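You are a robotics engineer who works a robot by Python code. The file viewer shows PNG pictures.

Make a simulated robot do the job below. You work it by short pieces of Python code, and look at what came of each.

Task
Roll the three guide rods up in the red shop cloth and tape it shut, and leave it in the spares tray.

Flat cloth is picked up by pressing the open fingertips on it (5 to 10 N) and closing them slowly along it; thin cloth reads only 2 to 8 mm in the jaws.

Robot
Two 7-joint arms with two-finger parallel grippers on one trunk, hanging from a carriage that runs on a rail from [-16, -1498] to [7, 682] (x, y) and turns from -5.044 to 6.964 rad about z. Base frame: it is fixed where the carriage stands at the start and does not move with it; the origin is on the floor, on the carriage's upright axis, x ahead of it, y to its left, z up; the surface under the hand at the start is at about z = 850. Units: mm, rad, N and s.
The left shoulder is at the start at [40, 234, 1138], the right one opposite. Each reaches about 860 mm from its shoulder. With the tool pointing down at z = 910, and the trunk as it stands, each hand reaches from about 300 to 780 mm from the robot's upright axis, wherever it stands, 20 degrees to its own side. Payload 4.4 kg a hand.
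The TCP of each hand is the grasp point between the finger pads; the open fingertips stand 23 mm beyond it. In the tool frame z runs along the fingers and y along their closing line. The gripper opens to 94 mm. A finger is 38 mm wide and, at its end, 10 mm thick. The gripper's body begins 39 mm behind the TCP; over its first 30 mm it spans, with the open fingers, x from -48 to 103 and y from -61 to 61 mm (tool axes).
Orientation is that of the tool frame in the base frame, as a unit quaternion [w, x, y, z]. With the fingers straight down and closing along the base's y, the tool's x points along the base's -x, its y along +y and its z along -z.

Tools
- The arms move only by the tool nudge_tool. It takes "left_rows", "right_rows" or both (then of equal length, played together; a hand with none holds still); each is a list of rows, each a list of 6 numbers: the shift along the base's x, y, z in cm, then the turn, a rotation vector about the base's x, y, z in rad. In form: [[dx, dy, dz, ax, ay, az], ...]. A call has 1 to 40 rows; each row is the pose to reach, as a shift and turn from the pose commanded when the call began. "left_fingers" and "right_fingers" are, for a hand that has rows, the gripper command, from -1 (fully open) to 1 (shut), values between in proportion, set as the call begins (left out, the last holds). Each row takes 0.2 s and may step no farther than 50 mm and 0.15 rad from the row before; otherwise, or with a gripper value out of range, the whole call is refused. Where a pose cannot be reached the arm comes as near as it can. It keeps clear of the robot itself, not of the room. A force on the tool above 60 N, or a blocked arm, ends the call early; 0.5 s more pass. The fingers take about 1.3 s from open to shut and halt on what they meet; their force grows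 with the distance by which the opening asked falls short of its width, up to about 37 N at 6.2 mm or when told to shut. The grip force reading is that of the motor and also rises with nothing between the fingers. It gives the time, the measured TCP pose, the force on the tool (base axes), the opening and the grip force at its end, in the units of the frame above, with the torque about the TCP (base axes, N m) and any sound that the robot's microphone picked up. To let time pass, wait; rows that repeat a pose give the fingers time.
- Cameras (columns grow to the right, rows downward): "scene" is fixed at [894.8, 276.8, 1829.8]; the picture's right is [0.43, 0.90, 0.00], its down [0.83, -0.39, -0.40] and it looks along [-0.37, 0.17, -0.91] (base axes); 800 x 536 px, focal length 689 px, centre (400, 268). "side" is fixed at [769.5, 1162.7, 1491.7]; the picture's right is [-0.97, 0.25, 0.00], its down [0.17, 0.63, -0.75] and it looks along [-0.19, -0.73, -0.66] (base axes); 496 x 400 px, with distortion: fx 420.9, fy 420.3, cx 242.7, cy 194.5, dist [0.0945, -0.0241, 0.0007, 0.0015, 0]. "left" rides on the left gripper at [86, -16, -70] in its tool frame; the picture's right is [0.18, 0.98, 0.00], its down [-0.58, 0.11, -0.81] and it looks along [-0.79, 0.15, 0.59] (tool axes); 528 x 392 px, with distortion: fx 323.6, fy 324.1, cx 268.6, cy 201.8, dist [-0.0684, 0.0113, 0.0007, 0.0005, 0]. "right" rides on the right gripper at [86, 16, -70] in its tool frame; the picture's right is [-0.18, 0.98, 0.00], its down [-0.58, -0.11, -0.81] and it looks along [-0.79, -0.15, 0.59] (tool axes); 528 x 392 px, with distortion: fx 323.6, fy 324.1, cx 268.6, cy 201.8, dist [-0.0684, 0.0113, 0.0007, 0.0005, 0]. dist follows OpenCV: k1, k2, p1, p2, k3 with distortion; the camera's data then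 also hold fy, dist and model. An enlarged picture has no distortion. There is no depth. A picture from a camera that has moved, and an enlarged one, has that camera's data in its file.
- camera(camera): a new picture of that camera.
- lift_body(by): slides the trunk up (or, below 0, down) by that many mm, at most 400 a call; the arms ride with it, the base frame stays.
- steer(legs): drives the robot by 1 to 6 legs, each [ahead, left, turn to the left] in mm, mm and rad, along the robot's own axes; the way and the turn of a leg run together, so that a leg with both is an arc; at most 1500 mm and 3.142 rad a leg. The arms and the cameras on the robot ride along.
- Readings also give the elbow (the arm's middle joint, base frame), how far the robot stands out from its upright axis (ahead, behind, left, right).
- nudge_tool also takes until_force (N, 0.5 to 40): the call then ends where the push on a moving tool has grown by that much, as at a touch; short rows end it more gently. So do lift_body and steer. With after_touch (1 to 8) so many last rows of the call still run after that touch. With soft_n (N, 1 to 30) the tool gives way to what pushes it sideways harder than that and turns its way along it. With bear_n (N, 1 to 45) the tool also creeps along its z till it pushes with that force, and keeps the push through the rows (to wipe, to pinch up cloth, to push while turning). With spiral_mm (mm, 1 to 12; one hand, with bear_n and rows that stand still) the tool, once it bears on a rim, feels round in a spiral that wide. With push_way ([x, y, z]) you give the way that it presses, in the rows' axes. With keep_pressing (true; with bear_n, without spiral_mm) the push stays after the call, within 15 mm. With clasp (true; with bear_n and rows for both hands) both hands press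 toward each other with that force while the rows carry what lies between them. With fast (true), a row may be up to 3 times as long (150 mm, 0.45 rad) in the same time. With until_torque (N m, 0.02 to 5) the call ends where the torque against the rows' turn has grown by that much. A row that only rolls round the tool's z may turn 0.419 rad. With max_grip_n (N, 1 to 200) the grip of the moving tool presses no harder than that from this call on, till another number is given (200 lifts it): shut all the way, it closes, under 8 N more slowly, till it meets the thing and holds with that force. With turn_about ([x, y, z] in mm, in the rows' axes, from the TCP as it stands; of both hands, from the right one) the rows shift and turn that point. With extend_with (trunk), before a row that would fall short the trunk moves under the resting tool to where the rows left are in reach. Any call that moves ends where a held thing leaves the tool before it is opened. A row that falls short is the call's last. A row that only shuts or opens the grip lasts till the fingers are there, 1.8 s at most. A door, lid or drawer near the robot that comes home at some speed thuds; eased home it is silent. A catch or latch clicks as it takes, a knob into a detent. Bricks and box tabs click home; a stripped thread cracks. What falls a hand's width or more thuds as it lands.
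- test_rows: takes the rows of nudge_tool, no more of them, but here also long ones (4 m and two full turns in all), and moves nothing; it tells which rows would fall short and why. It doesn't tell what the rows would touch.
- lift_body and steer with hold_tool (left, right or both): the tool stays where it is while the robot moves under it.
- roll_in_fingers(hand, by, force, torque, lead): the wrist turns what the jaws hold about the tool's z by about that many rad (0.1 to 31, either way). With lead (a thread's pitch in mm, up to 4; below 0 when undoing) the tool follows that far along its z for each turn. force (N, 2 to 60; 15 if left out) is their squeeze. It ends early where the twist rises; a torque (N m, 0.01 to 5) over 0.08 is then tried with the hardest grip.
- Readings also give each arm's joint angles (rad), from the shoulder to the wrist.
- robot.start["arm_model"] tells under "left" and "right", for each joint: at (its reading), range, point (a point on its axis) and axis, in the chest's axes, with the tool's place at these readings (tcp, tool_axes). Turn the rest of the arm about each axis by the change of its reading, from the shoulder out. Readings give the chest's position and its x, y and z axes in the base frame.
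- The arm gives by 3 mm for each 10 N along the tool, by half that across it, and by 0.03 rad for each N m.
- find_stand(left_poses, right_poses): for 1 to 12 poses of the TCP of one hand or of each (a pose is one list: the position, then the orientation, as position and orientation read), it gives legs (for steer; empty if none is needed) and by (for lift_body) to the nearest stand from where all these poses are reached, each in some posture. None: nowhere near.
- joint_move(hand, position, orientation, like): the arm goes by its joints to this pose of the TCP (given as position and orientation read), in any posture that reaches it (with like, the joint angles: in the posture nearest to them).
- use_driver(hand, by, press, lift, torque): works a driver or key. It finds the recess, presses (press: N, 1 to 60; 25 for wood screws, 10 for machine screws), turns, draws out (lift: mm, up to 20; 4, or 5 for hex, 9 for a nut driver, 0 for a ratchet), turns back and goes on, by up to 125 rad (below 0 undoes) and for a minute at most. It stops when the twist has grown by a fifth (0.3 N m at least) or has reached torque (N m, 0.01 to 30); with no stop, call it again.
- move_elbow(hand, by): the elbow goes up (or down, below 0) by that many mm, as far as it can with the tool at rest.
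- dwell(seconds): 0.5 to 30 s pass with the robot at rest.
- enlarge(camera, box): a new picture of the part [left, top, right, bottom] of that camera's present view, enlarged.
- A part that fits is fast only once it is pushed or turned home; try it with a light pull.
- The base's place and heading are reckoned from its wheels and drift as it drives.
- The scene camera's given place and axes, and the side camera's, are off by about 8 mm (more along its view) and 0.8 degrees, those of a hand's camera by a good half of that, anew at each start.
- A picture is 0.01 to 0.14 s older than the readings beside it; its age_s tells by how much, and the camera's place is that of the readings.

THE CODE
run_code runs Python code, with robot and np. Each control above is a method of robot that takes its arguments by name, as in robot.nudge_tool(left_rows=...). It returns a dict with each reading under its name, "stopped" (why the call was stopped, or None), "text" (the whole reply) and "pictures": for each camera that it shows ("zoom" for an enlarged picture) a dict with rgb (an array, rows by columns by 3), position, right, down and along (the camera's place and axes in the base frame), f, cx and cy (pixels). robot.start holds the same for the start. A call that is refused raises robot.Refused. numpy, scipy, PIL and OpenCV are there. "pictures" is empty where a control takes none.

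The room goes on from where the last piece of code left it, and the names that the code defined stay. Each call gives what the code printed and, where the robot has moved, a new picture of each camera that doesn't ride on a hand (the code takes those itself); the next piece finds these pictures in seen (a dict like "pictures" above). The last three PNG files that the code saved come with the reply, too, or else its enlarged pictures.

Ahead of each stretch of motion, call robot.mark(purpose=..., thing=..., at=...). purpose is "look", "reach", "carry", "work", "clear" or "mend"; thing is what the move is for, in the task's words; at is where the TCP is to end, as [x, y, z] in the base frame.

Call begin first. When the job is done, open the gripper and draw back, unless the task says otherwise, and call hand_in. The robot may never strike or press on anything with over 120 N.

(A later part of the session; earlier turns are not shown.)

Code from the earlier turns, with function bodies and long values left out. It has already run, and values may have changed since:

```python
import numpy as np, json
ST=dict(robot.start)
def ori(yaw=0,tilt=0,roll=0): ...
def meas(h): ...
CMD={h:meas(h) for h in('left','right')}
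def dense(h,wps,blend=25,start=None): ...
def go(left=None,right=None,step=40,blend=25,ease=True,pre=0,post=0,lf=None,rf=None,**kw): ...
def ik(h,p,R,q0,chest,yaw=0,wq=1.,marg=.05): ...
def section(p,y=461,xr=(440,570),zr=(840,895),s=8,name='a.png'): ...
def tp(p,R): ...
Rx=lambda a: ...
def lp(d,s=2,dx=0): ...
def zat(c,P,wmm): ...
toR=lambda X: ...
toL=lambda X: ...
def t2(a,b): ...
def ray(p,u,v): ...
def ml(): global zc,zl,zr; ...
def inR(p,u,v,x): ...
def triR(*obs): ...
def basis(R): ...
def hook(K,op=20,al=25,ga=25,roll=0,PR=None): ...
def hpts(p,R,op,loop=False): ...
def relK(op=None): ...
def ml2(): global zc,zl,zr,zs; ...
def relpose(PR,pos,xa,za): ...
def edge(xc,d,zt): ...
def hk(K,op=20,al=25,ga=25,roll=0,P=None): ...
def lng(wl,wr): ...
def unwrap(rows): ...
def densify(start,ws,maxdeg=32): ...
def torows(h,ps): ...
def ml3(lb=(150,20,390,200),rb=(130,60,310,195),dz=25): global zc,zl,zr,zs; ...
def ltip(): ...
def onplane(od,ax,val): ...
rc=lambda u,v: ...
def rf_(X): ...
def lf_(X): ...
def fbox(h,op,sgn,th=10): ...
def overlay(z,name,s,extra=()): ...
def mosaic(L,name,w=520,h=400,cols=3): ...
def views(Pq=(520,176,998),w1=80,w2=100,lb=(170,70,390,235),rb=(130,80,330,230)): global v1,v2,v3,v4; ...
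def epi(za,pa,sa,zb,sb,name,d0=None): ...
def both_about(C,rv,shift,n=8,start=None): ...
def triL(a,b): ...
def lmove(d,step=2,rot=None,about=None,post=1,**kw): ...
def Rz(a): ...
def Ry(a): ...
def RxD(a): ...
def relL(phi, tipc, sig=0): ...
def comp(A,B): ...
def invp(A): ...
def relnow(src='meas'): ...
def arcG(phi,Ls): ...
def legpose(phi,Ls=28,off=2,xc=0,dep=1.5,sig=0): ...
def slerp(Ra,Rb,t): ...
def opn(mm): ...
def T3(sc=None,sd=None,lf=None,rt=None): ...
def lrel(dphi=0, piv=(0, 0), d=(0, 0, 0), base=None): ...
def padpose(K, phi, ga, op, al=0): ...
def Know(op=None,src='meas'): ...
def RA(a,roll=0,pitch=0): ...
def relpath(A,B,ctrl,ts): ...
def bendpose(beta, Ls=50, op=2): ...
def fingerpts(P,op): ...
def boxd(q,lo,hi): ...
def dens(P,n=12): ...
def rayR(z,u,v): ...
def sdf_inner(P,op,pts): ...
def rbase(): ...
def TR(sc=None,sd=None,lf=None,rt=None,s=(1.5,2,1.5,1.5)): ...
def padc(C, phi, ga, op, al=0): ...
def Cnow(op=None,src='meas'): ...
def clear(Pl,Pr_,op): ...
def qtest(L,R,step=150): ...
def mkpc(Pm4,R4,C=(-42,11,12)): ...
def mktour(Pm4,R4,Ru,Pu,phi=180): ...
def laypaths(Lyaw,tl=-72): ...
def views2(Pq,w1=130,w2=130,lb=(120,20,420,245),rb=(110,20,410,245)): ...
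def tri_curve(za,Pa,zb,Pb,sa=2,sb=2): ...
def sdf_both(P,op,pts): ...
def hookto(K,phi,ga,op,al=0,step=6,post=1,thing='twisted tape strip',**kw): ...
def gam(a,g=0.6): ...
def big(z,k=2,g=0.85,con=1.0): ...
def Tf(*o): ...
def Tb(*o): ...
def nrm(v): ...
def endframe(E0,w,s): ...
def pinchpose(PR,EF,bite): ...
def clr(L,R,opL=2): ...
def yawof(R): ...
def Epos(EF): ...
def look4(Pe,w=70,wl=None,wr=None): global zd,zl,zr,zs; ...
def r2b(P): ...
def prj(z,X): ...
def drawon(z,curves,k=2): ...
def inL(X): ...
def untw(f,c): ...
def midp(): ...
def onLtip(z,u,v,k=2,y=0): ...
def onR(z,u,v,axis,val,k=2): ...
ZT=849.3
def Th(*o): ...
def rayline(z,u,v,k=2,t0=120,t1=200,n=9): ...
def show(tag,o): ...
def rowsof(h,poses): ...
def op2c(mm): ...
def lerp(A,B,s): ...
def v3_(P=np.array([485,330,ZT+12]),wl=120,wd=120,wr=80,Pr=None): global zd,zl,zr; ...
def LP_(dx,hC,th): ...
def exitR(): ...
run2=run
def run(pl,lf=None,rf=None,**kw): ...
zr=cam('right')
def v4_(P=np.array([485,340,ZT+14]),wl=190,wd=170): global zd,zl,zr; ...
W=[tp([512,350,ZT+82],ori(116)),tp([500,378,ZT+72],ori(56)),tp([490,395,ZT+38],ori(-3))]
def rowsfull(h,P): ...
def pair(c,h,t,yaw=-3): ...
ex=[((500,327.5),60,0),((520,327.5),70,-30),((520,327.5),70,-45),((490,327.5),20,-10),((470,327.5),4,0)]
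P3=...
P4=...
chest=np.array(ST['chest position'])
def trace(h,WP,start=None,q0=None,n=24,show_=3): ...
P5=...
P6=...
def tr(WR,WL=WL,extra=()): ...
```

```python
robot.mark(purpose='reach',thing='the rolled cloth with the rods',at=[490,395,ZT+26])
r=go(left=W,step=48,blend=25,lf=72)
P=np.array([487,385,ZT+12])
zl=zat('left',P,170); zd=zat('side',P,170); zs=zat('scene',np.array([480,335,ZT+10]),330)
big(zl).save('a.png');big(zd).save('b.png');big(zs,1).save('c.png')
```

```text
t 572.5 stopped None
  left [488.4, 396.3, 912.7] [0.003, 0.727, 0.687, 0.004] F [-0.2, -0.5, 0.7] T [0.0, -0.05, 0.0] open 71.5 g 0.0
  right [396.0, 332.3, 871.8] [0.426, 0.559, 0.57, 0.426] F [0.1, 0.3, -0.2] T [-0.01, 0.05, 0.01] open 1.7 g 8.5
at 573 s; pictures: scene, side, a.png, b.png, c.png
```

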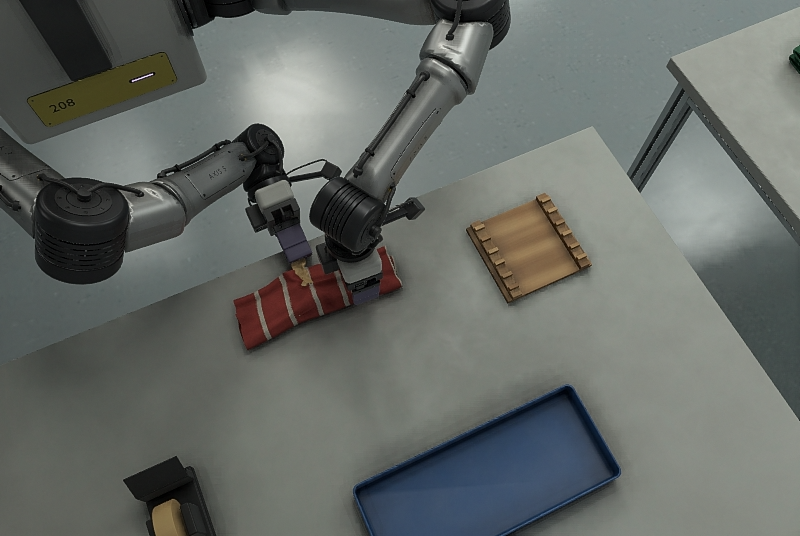

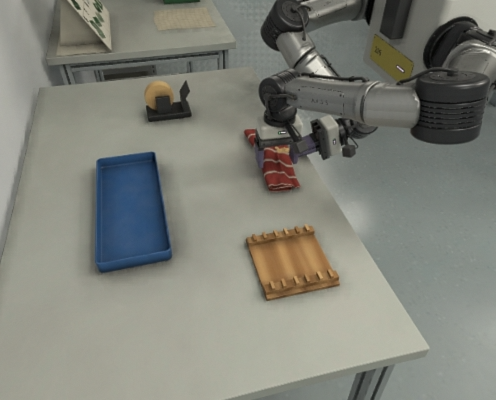

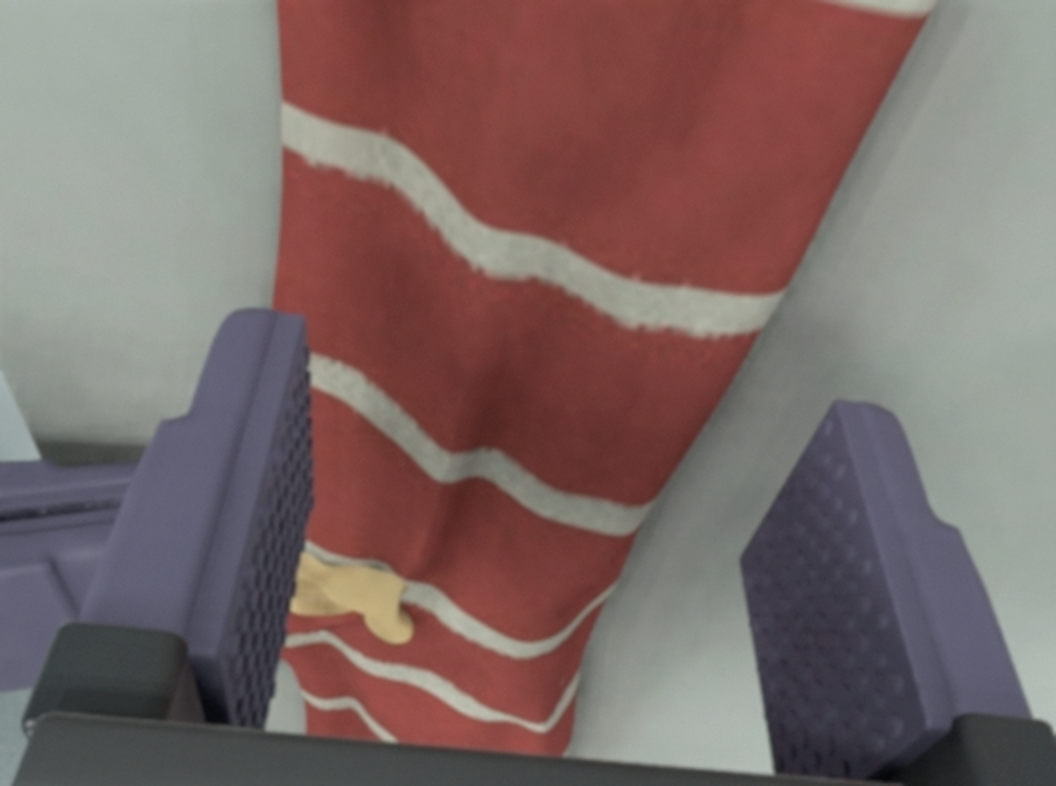

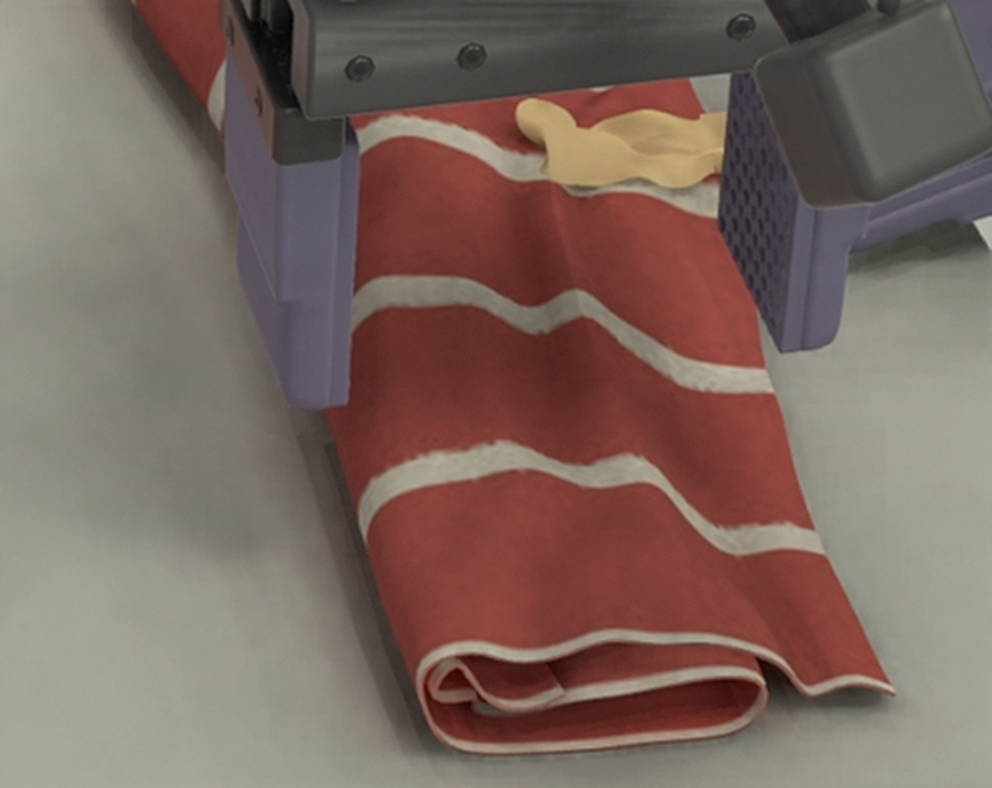

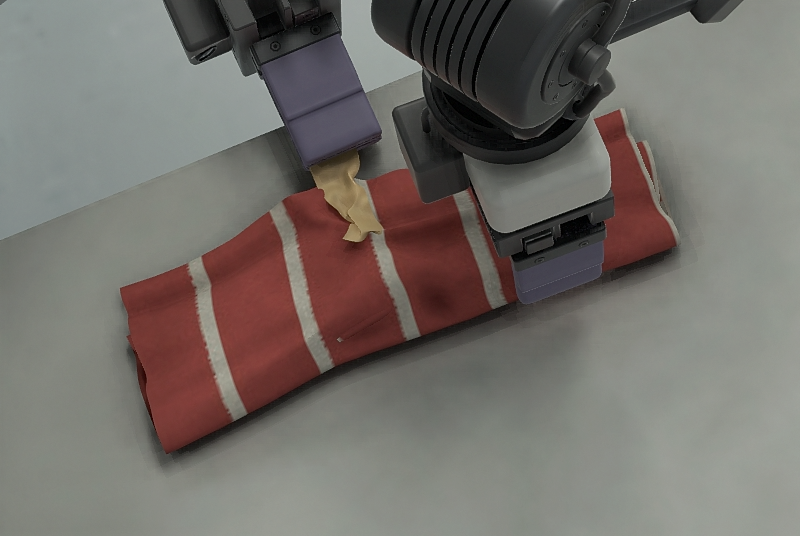

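```python
R_=ori(-3)
r=run2([tp([491.5,394.5,ZT+h],R_) for h in (33,27,22,18,14.5,11.5,9,7,5,3.5,2.5)],None,until_force=4)
def tips(h):
    p,R=meas(h); return (p+R.apply([0,0,23])-[0,0,ZT]).round(1)
print(tips('left'))
def v5_(P=np.array([487,385,ZT+12]),w=170):
    global zl,zd,zs
    zl=zat('left',P,w); zd=zat('side',P,w); zs=zat('scene',np.array([480,335,ZT+10]),330)
    big(zl).save('a.png');big(zd).save('b.png');big(zs,1).save('c.png')
v5_()
```

```text
t 575.1 stopped None
  left [488.5, 393.4, 874.8] [0.003, 0.726, 0.687, 0.004] F [0.0, 0.6, 0.2] T [0.01, -0.01, -0.02] open 71.5 g 0.1
  right [396.0, 332.4, 871.8] [0.426, 0.559, 0.57, 0.426] F [0.4, -0.3, 0.6] T [0.04, 0.01, -0.04] open 1.7 g 7.6
[488.7 393.4   2.5]
at 575 s; pictures: scene, side, a.png, b.png, c.png
```

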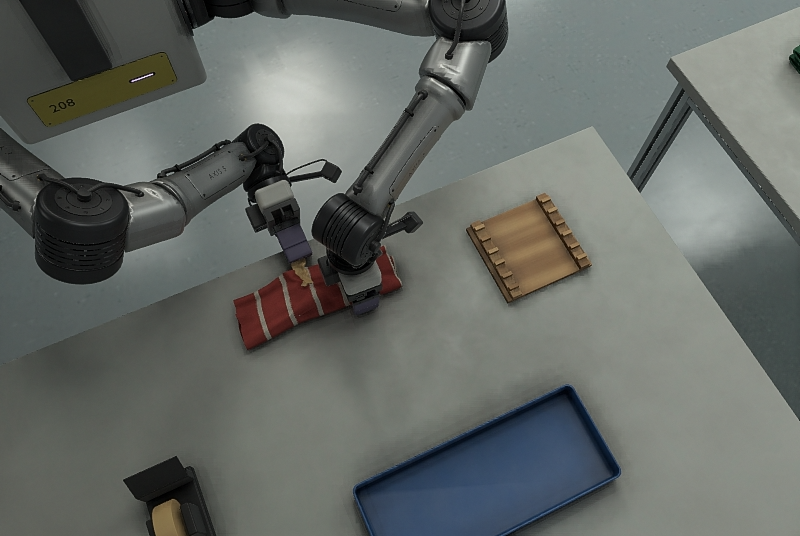

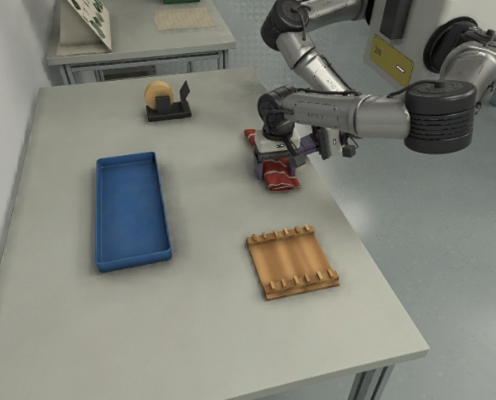

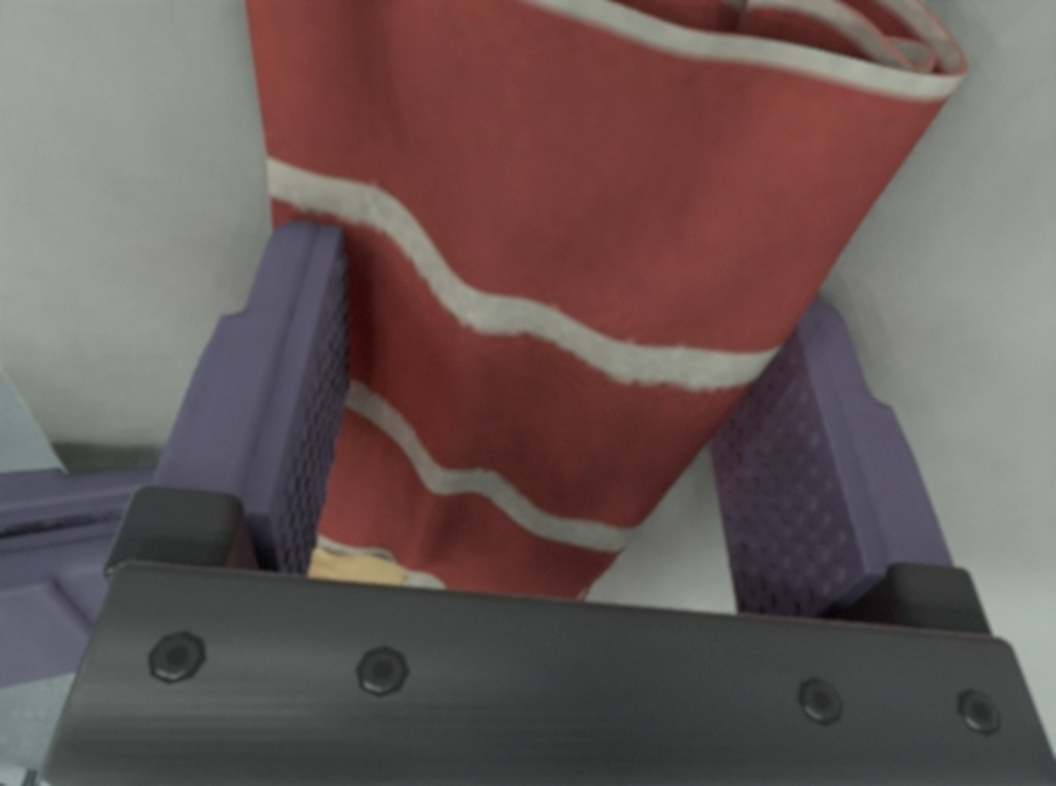

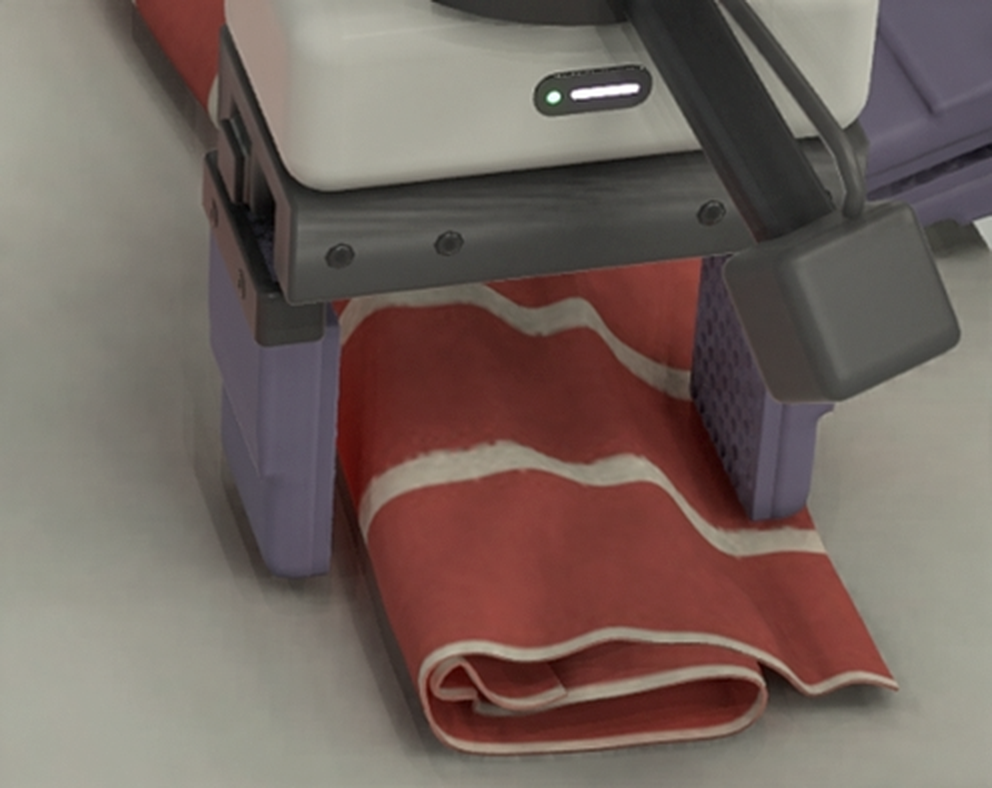

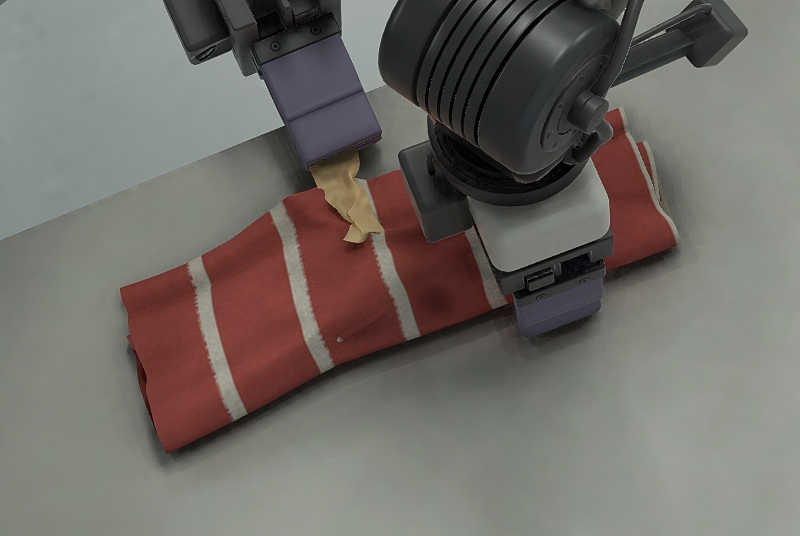

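```python
robot.mark(purpose='work',thing='clamp the rolled cloth and rods',at=[490,394,ZT+25.5])
r=run2([CMD['left']]*8,None,lf=38,max_grip_n=7.5)
print(tips('left')); v5_()
```

```text
t 579.5 stopped None
  left [488.9, 393.4, 875.1] [0.003, 0.726, 0.687, 0.004] F [-4.4, 0.0, 2.2] T [0.0, 0.44, 0.01] open 43.9 g 8.2
  right [396.1, 332.5, 871.8] [0.426, 0.559, 0.57, 0.426] F [0.6, 0.0, -0.6] T [-0.01, 0.0, 0.01] open 1.7 g 7.7
[489.1 393.4   2.8]
at 580 s; pictures: scene, side, a.png, b.png, c.png
```

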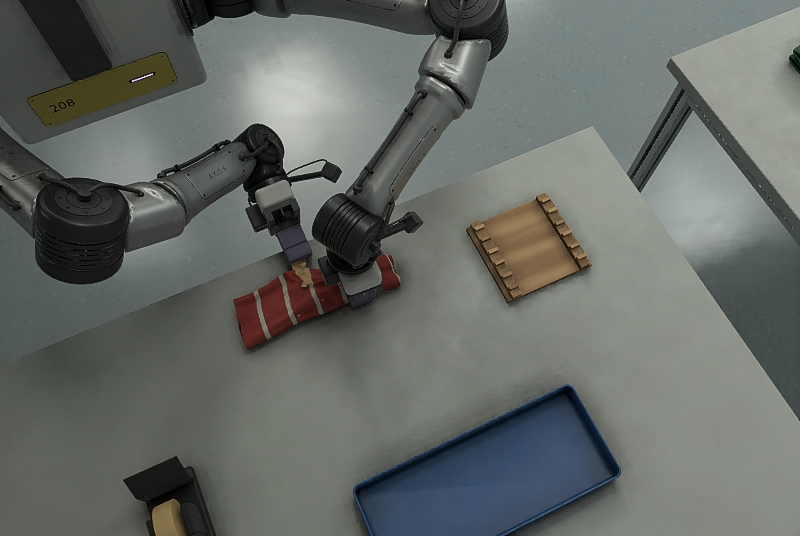

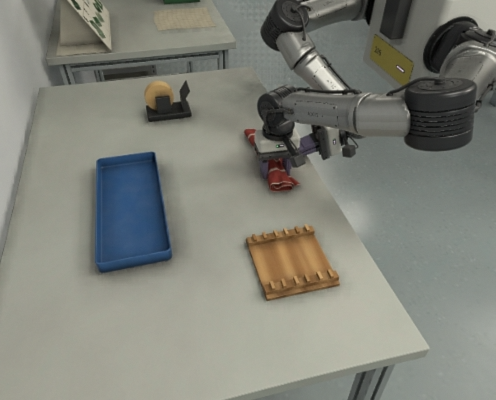

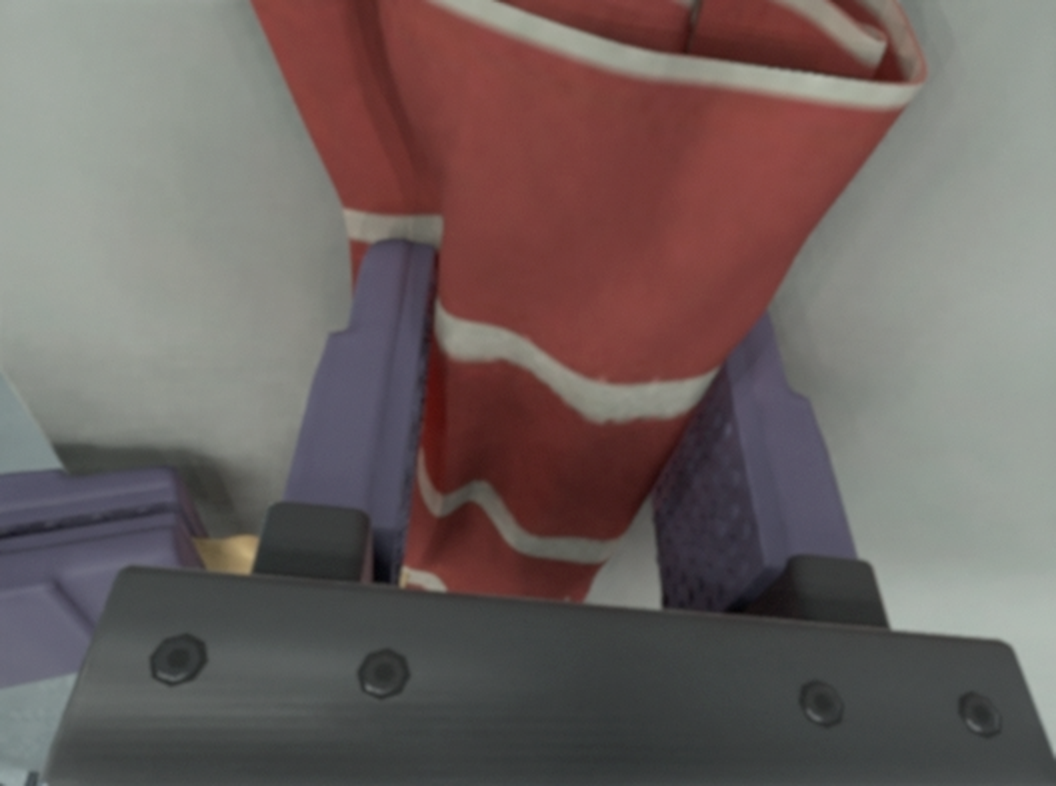

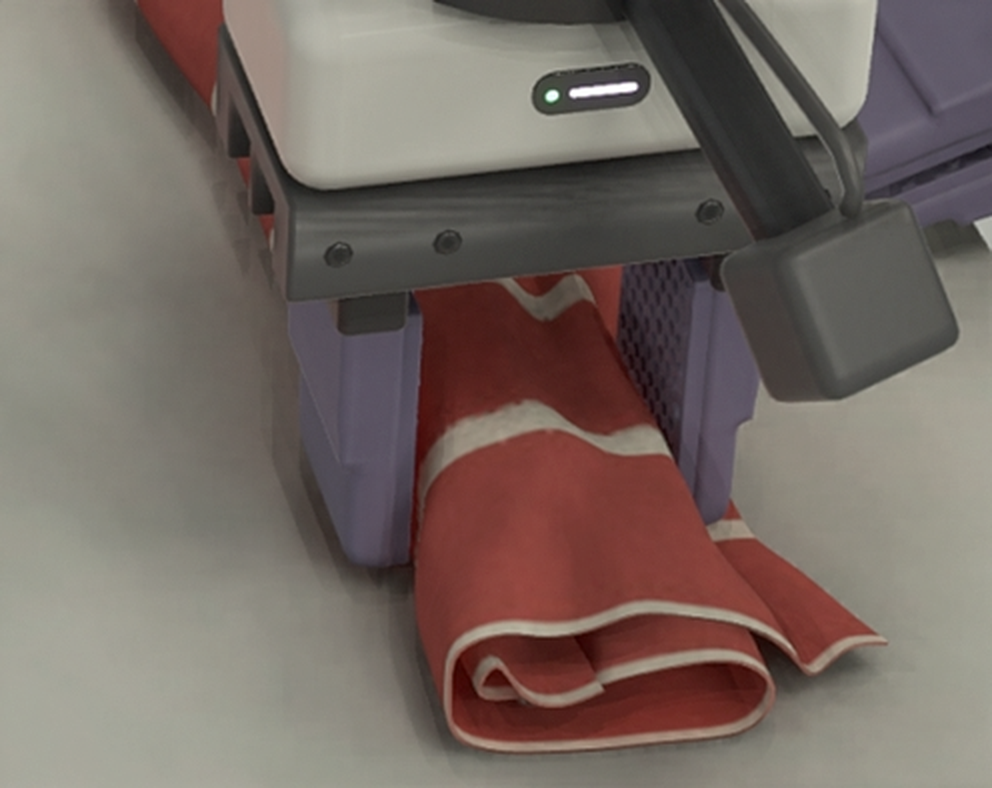

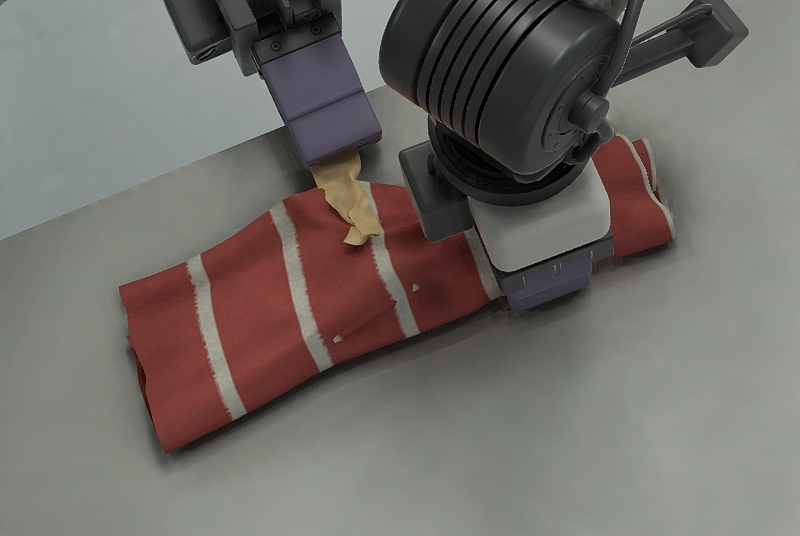

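```python
robot.mark(purpose='mend',thing='draw the slack out of the cloth flap',at=[490,394,ZT+25])
p,R_=CMD['left']
r=run2([(p+[0,0,-0.6],R_)]*5,None,lf=78)
print(tips('left')); v5_()
```

```text
t 581.4 stopped None
  left [489.0, 393.6, 874.4] [0.003, 0.726, 0.687, 0.003] F [0.4, 0.2, 0.5] T [0.01, -0.03, -0.01] open 78.0 g 0.1
  right [396.0, 332.3, 871.8] [0.426, 0.559, 0.57, 0.426] F [0.2, -0.5, 0.0] T [0.02, -0.01, -0.01] open 1.7 g 8.0
[489.2 393.6   2.1]
at 582 s; pictures: scene, side, a.png, b.png, c.png
```

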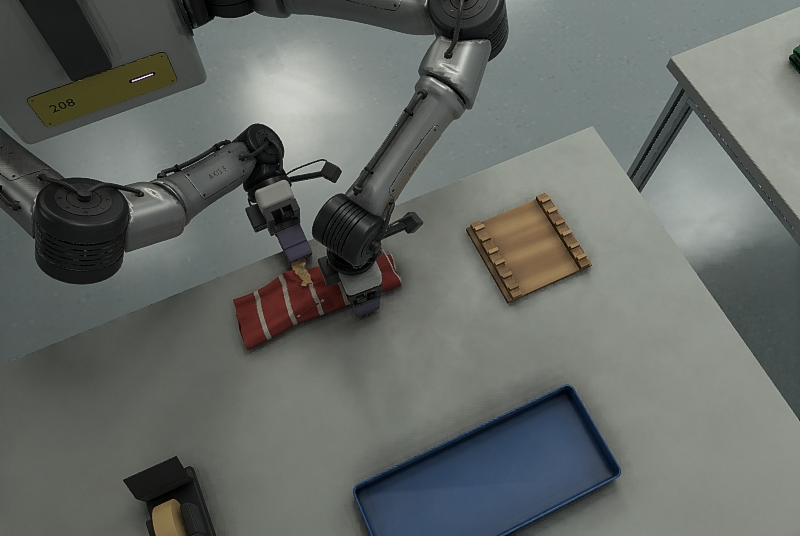

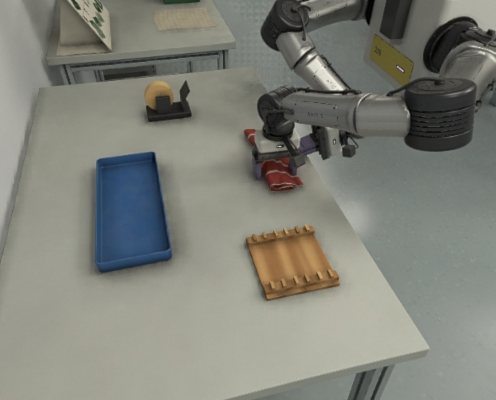

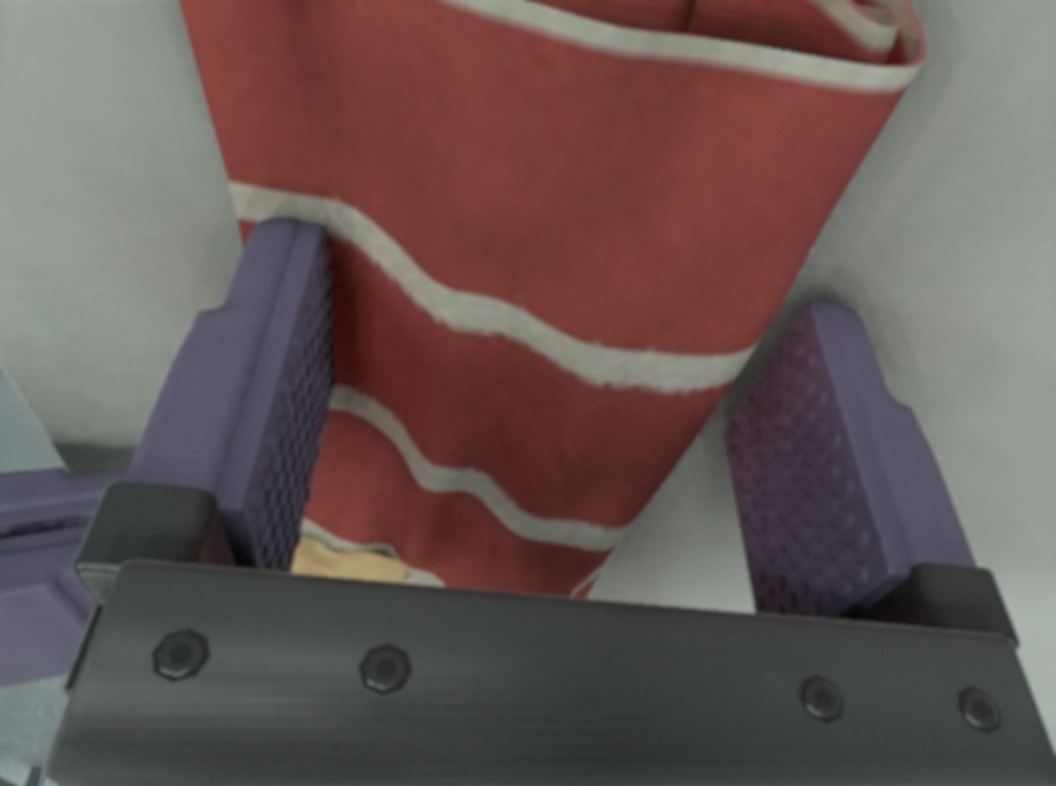

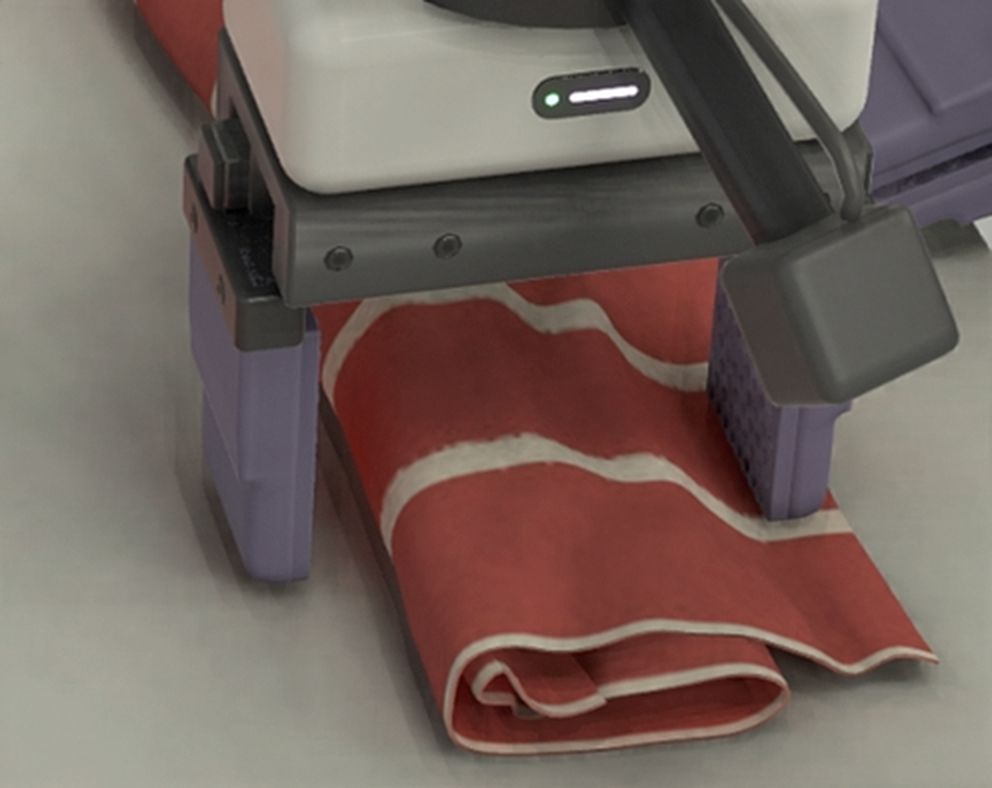

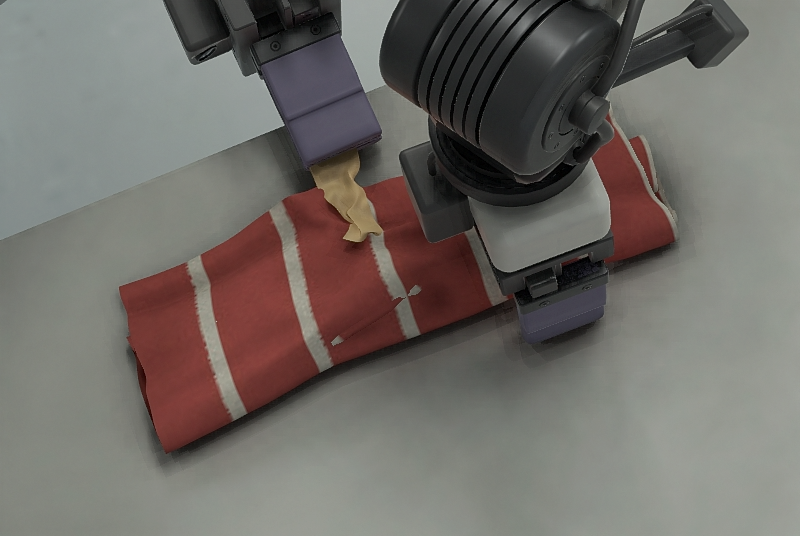

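```python
robot.mark(purpose='reach',thing='the rolled cloth with the rods',at=[489,394,ZT+25.5])
R_=ori(-3)
r=run2([tp([491,394.5,ZT+h],R_) for h in (6,10,11,11,11,11,11,11,11)],None,lf=53)
print(tips('left'))
r=run2([tp([491,394.5,ZT+h],R_) for h in (9.5,8,6.5,5,3.7,2.7,2.2)],None,until_force=4)
print(tips('left')); v5_()
```

```text
t 583.7 stopped None
  left [489.7, 394.2, 884.1] [0.003, 0.726, 0.687, 0.003] F [-0.6, -0.2, 0.1] T [-0.02, 0.0, -0.02] open 54.2 g 0.0
  right [396.0, 332.4, 871.8] [0.426, 0.559, 0.57, 0.426] F [0.2, 0.1, 0.6] T [-0.03, -0.01, 0.04] open 1.7 g 7.9
[489.9 394.2  11.8]
t 585.5 stopped None
  left [490.3, 394.7, 876.0] [0.003, 0.726, 0.687, 0.003] F [-0.1, -0.4, 0.1] T [-0.02, -0.04, -0.02] open 52.9 g 0.1
  right [396.1, 332.3, 871.8] [0.426, 0.559, 0.57, 0.426] F [0.1, 0.0, 0.1] T [0.03, 0.01, -0.01] open 1.7 g 7.8
[490.5 394.7   3.7]
at 586 s; pictures: scene, side, a.png, b.png, c.png
```

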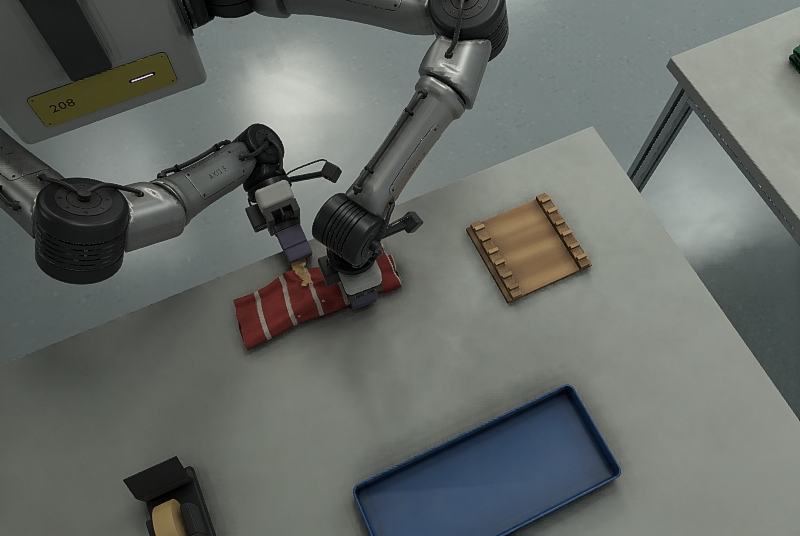

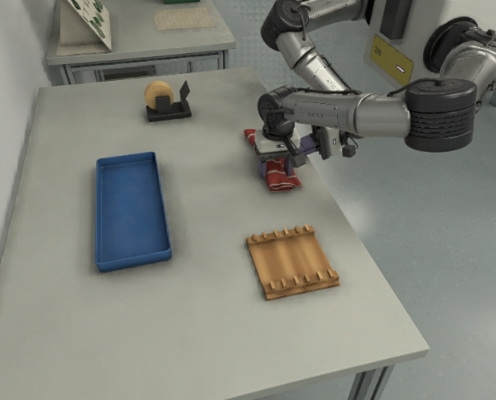

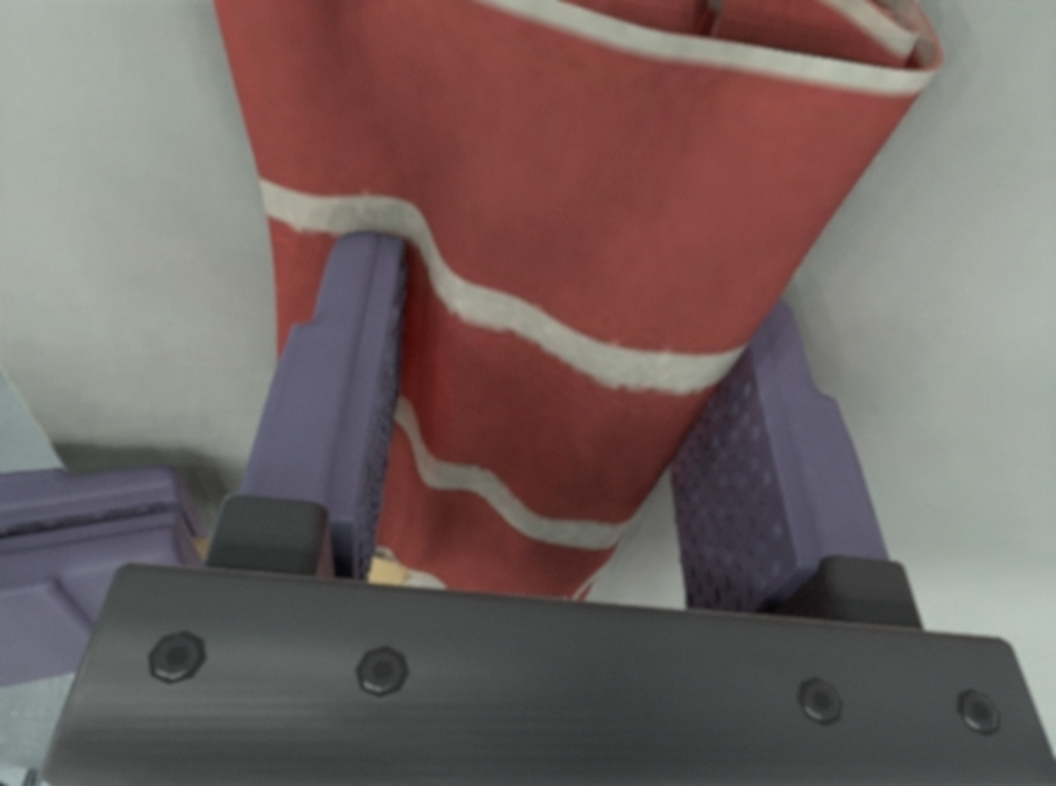

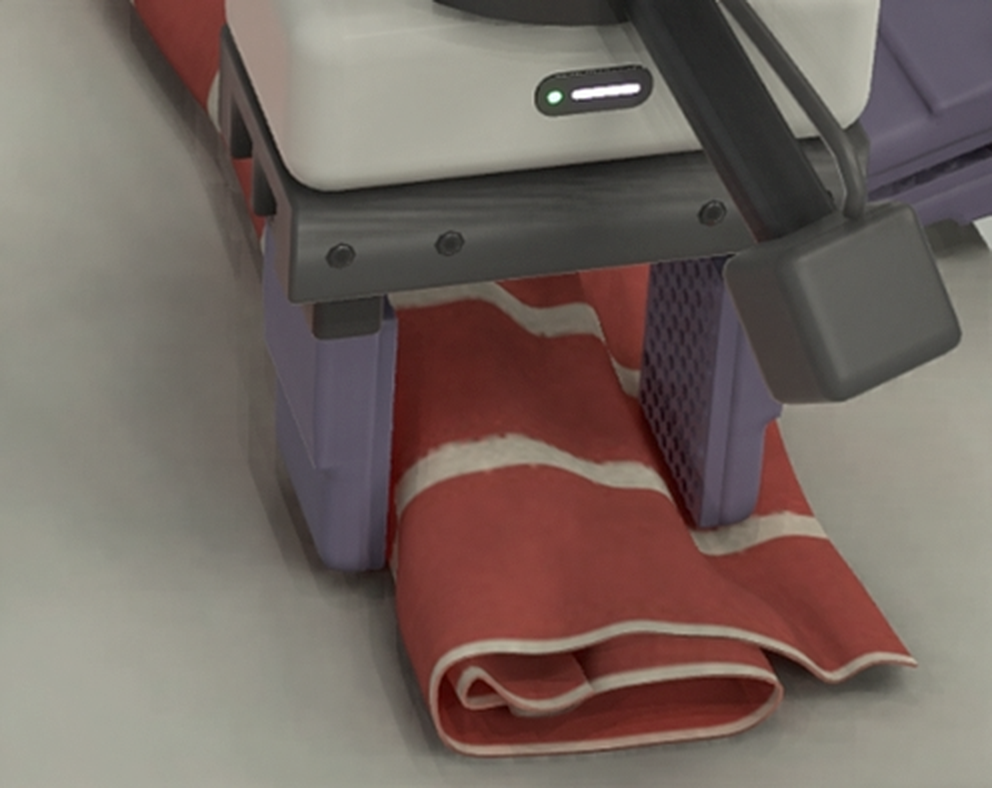

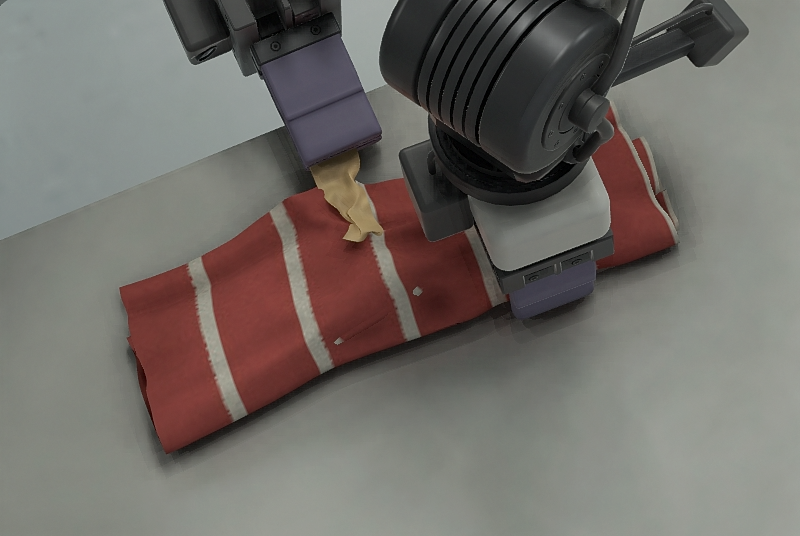

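```python
robot.mark(purpose='work',thing='clamp the rolled cloth and rods',at=[490,394,ZT+25.5])
r=run2([tp([490.5,394.5,ZT+1.1],R_)]*5,None,lf=36,max_grip_n=7.5)
print(tips('left')); v5_()
```

```text
t 587.2 stopped None
  left [489.3, 392.8, 874.0] [0.003, 0.726, 0.687, 0.003] F [-3.1, -0.1, 1.8] T [-0.04, 0.01, 0.0] open 43.6 g 9.3
  right [396.3, 332.4, 871.9] [0.426, 0.559, 0.57, 0.426] F [-0.2, 0.0, 0.5] T [0.01, -0.04, -0.04] open 1.7 g 7.8
[489.5 392.8   1.7]
at 587 s; pictures: scene, side, a.png, b.png, c.png
```

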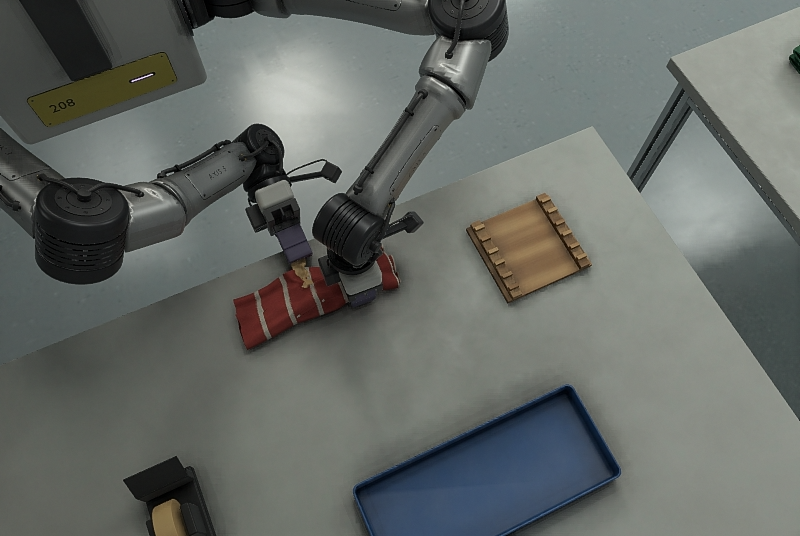

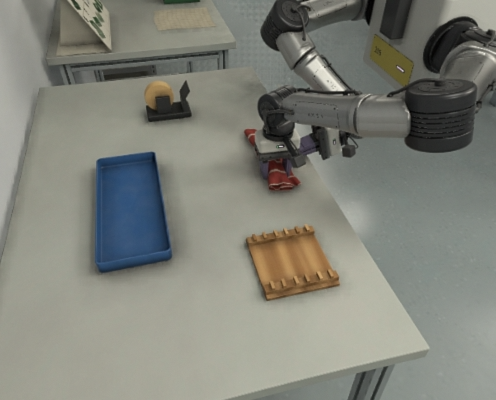

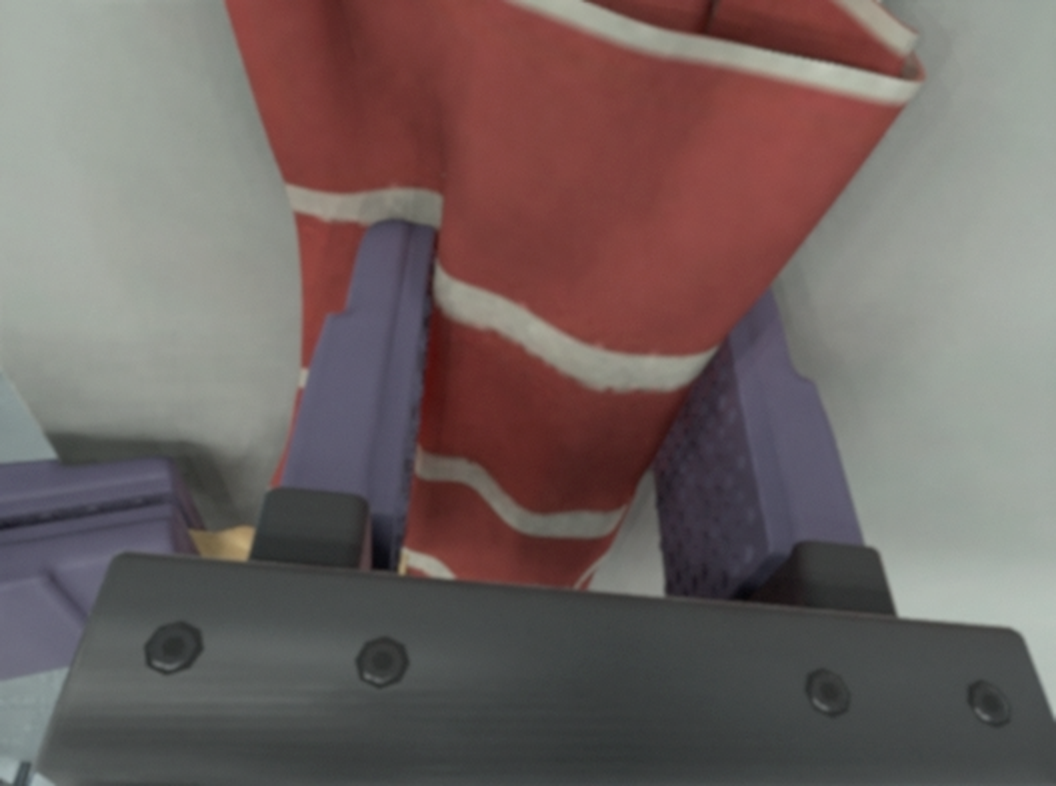

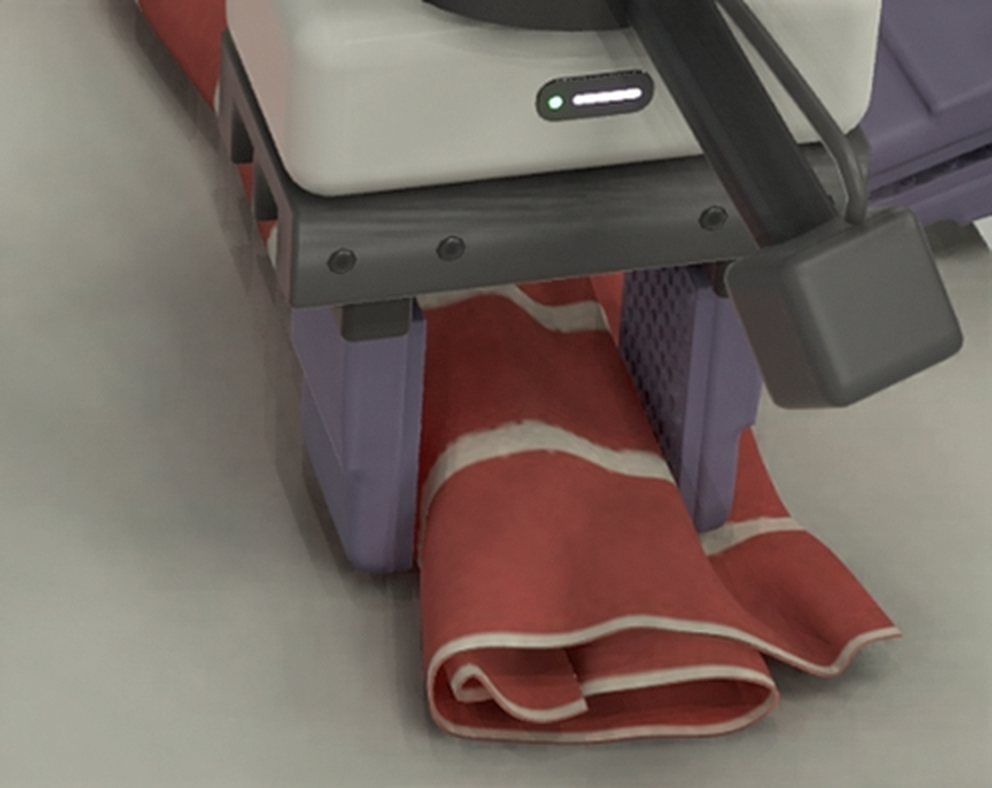

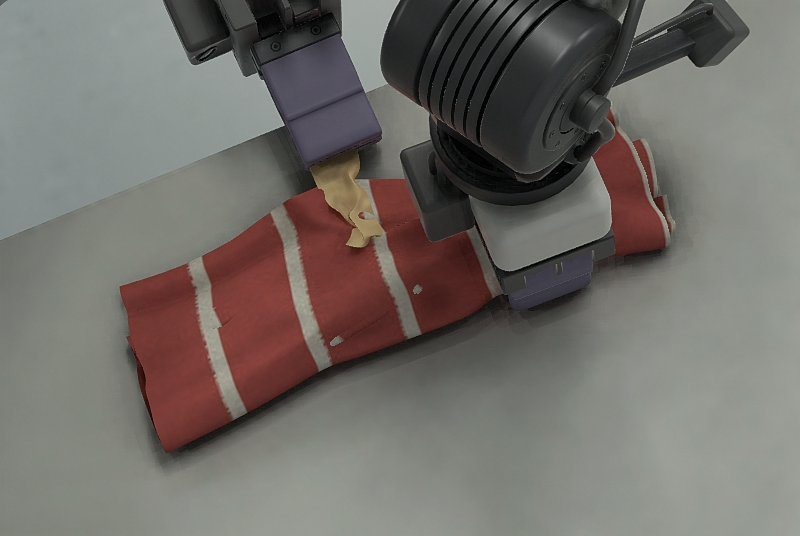

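```python
def v6_(P=np.array([440,328,ZT+12]),w=110):
    global zs,zr,zd
    zs=zat('scene',P,w); zr=zat('right',P,w*1.3); zd=zat('side',P,w*1.6)
    big(zs,1).save('a.png'); big(zr,2,0.6).save('b.png'); big(zd).save('c.png')
v6_(); print(tips('right'), CMD['right'][0]+CMD['right'][1].apply([0,0,23])-[0,0,ZT])
```

```text
[418.4 332.6  16.3] [416.25 332.5   18.  ]
at 587 s; pictures: a.png, b.png, c.png
```

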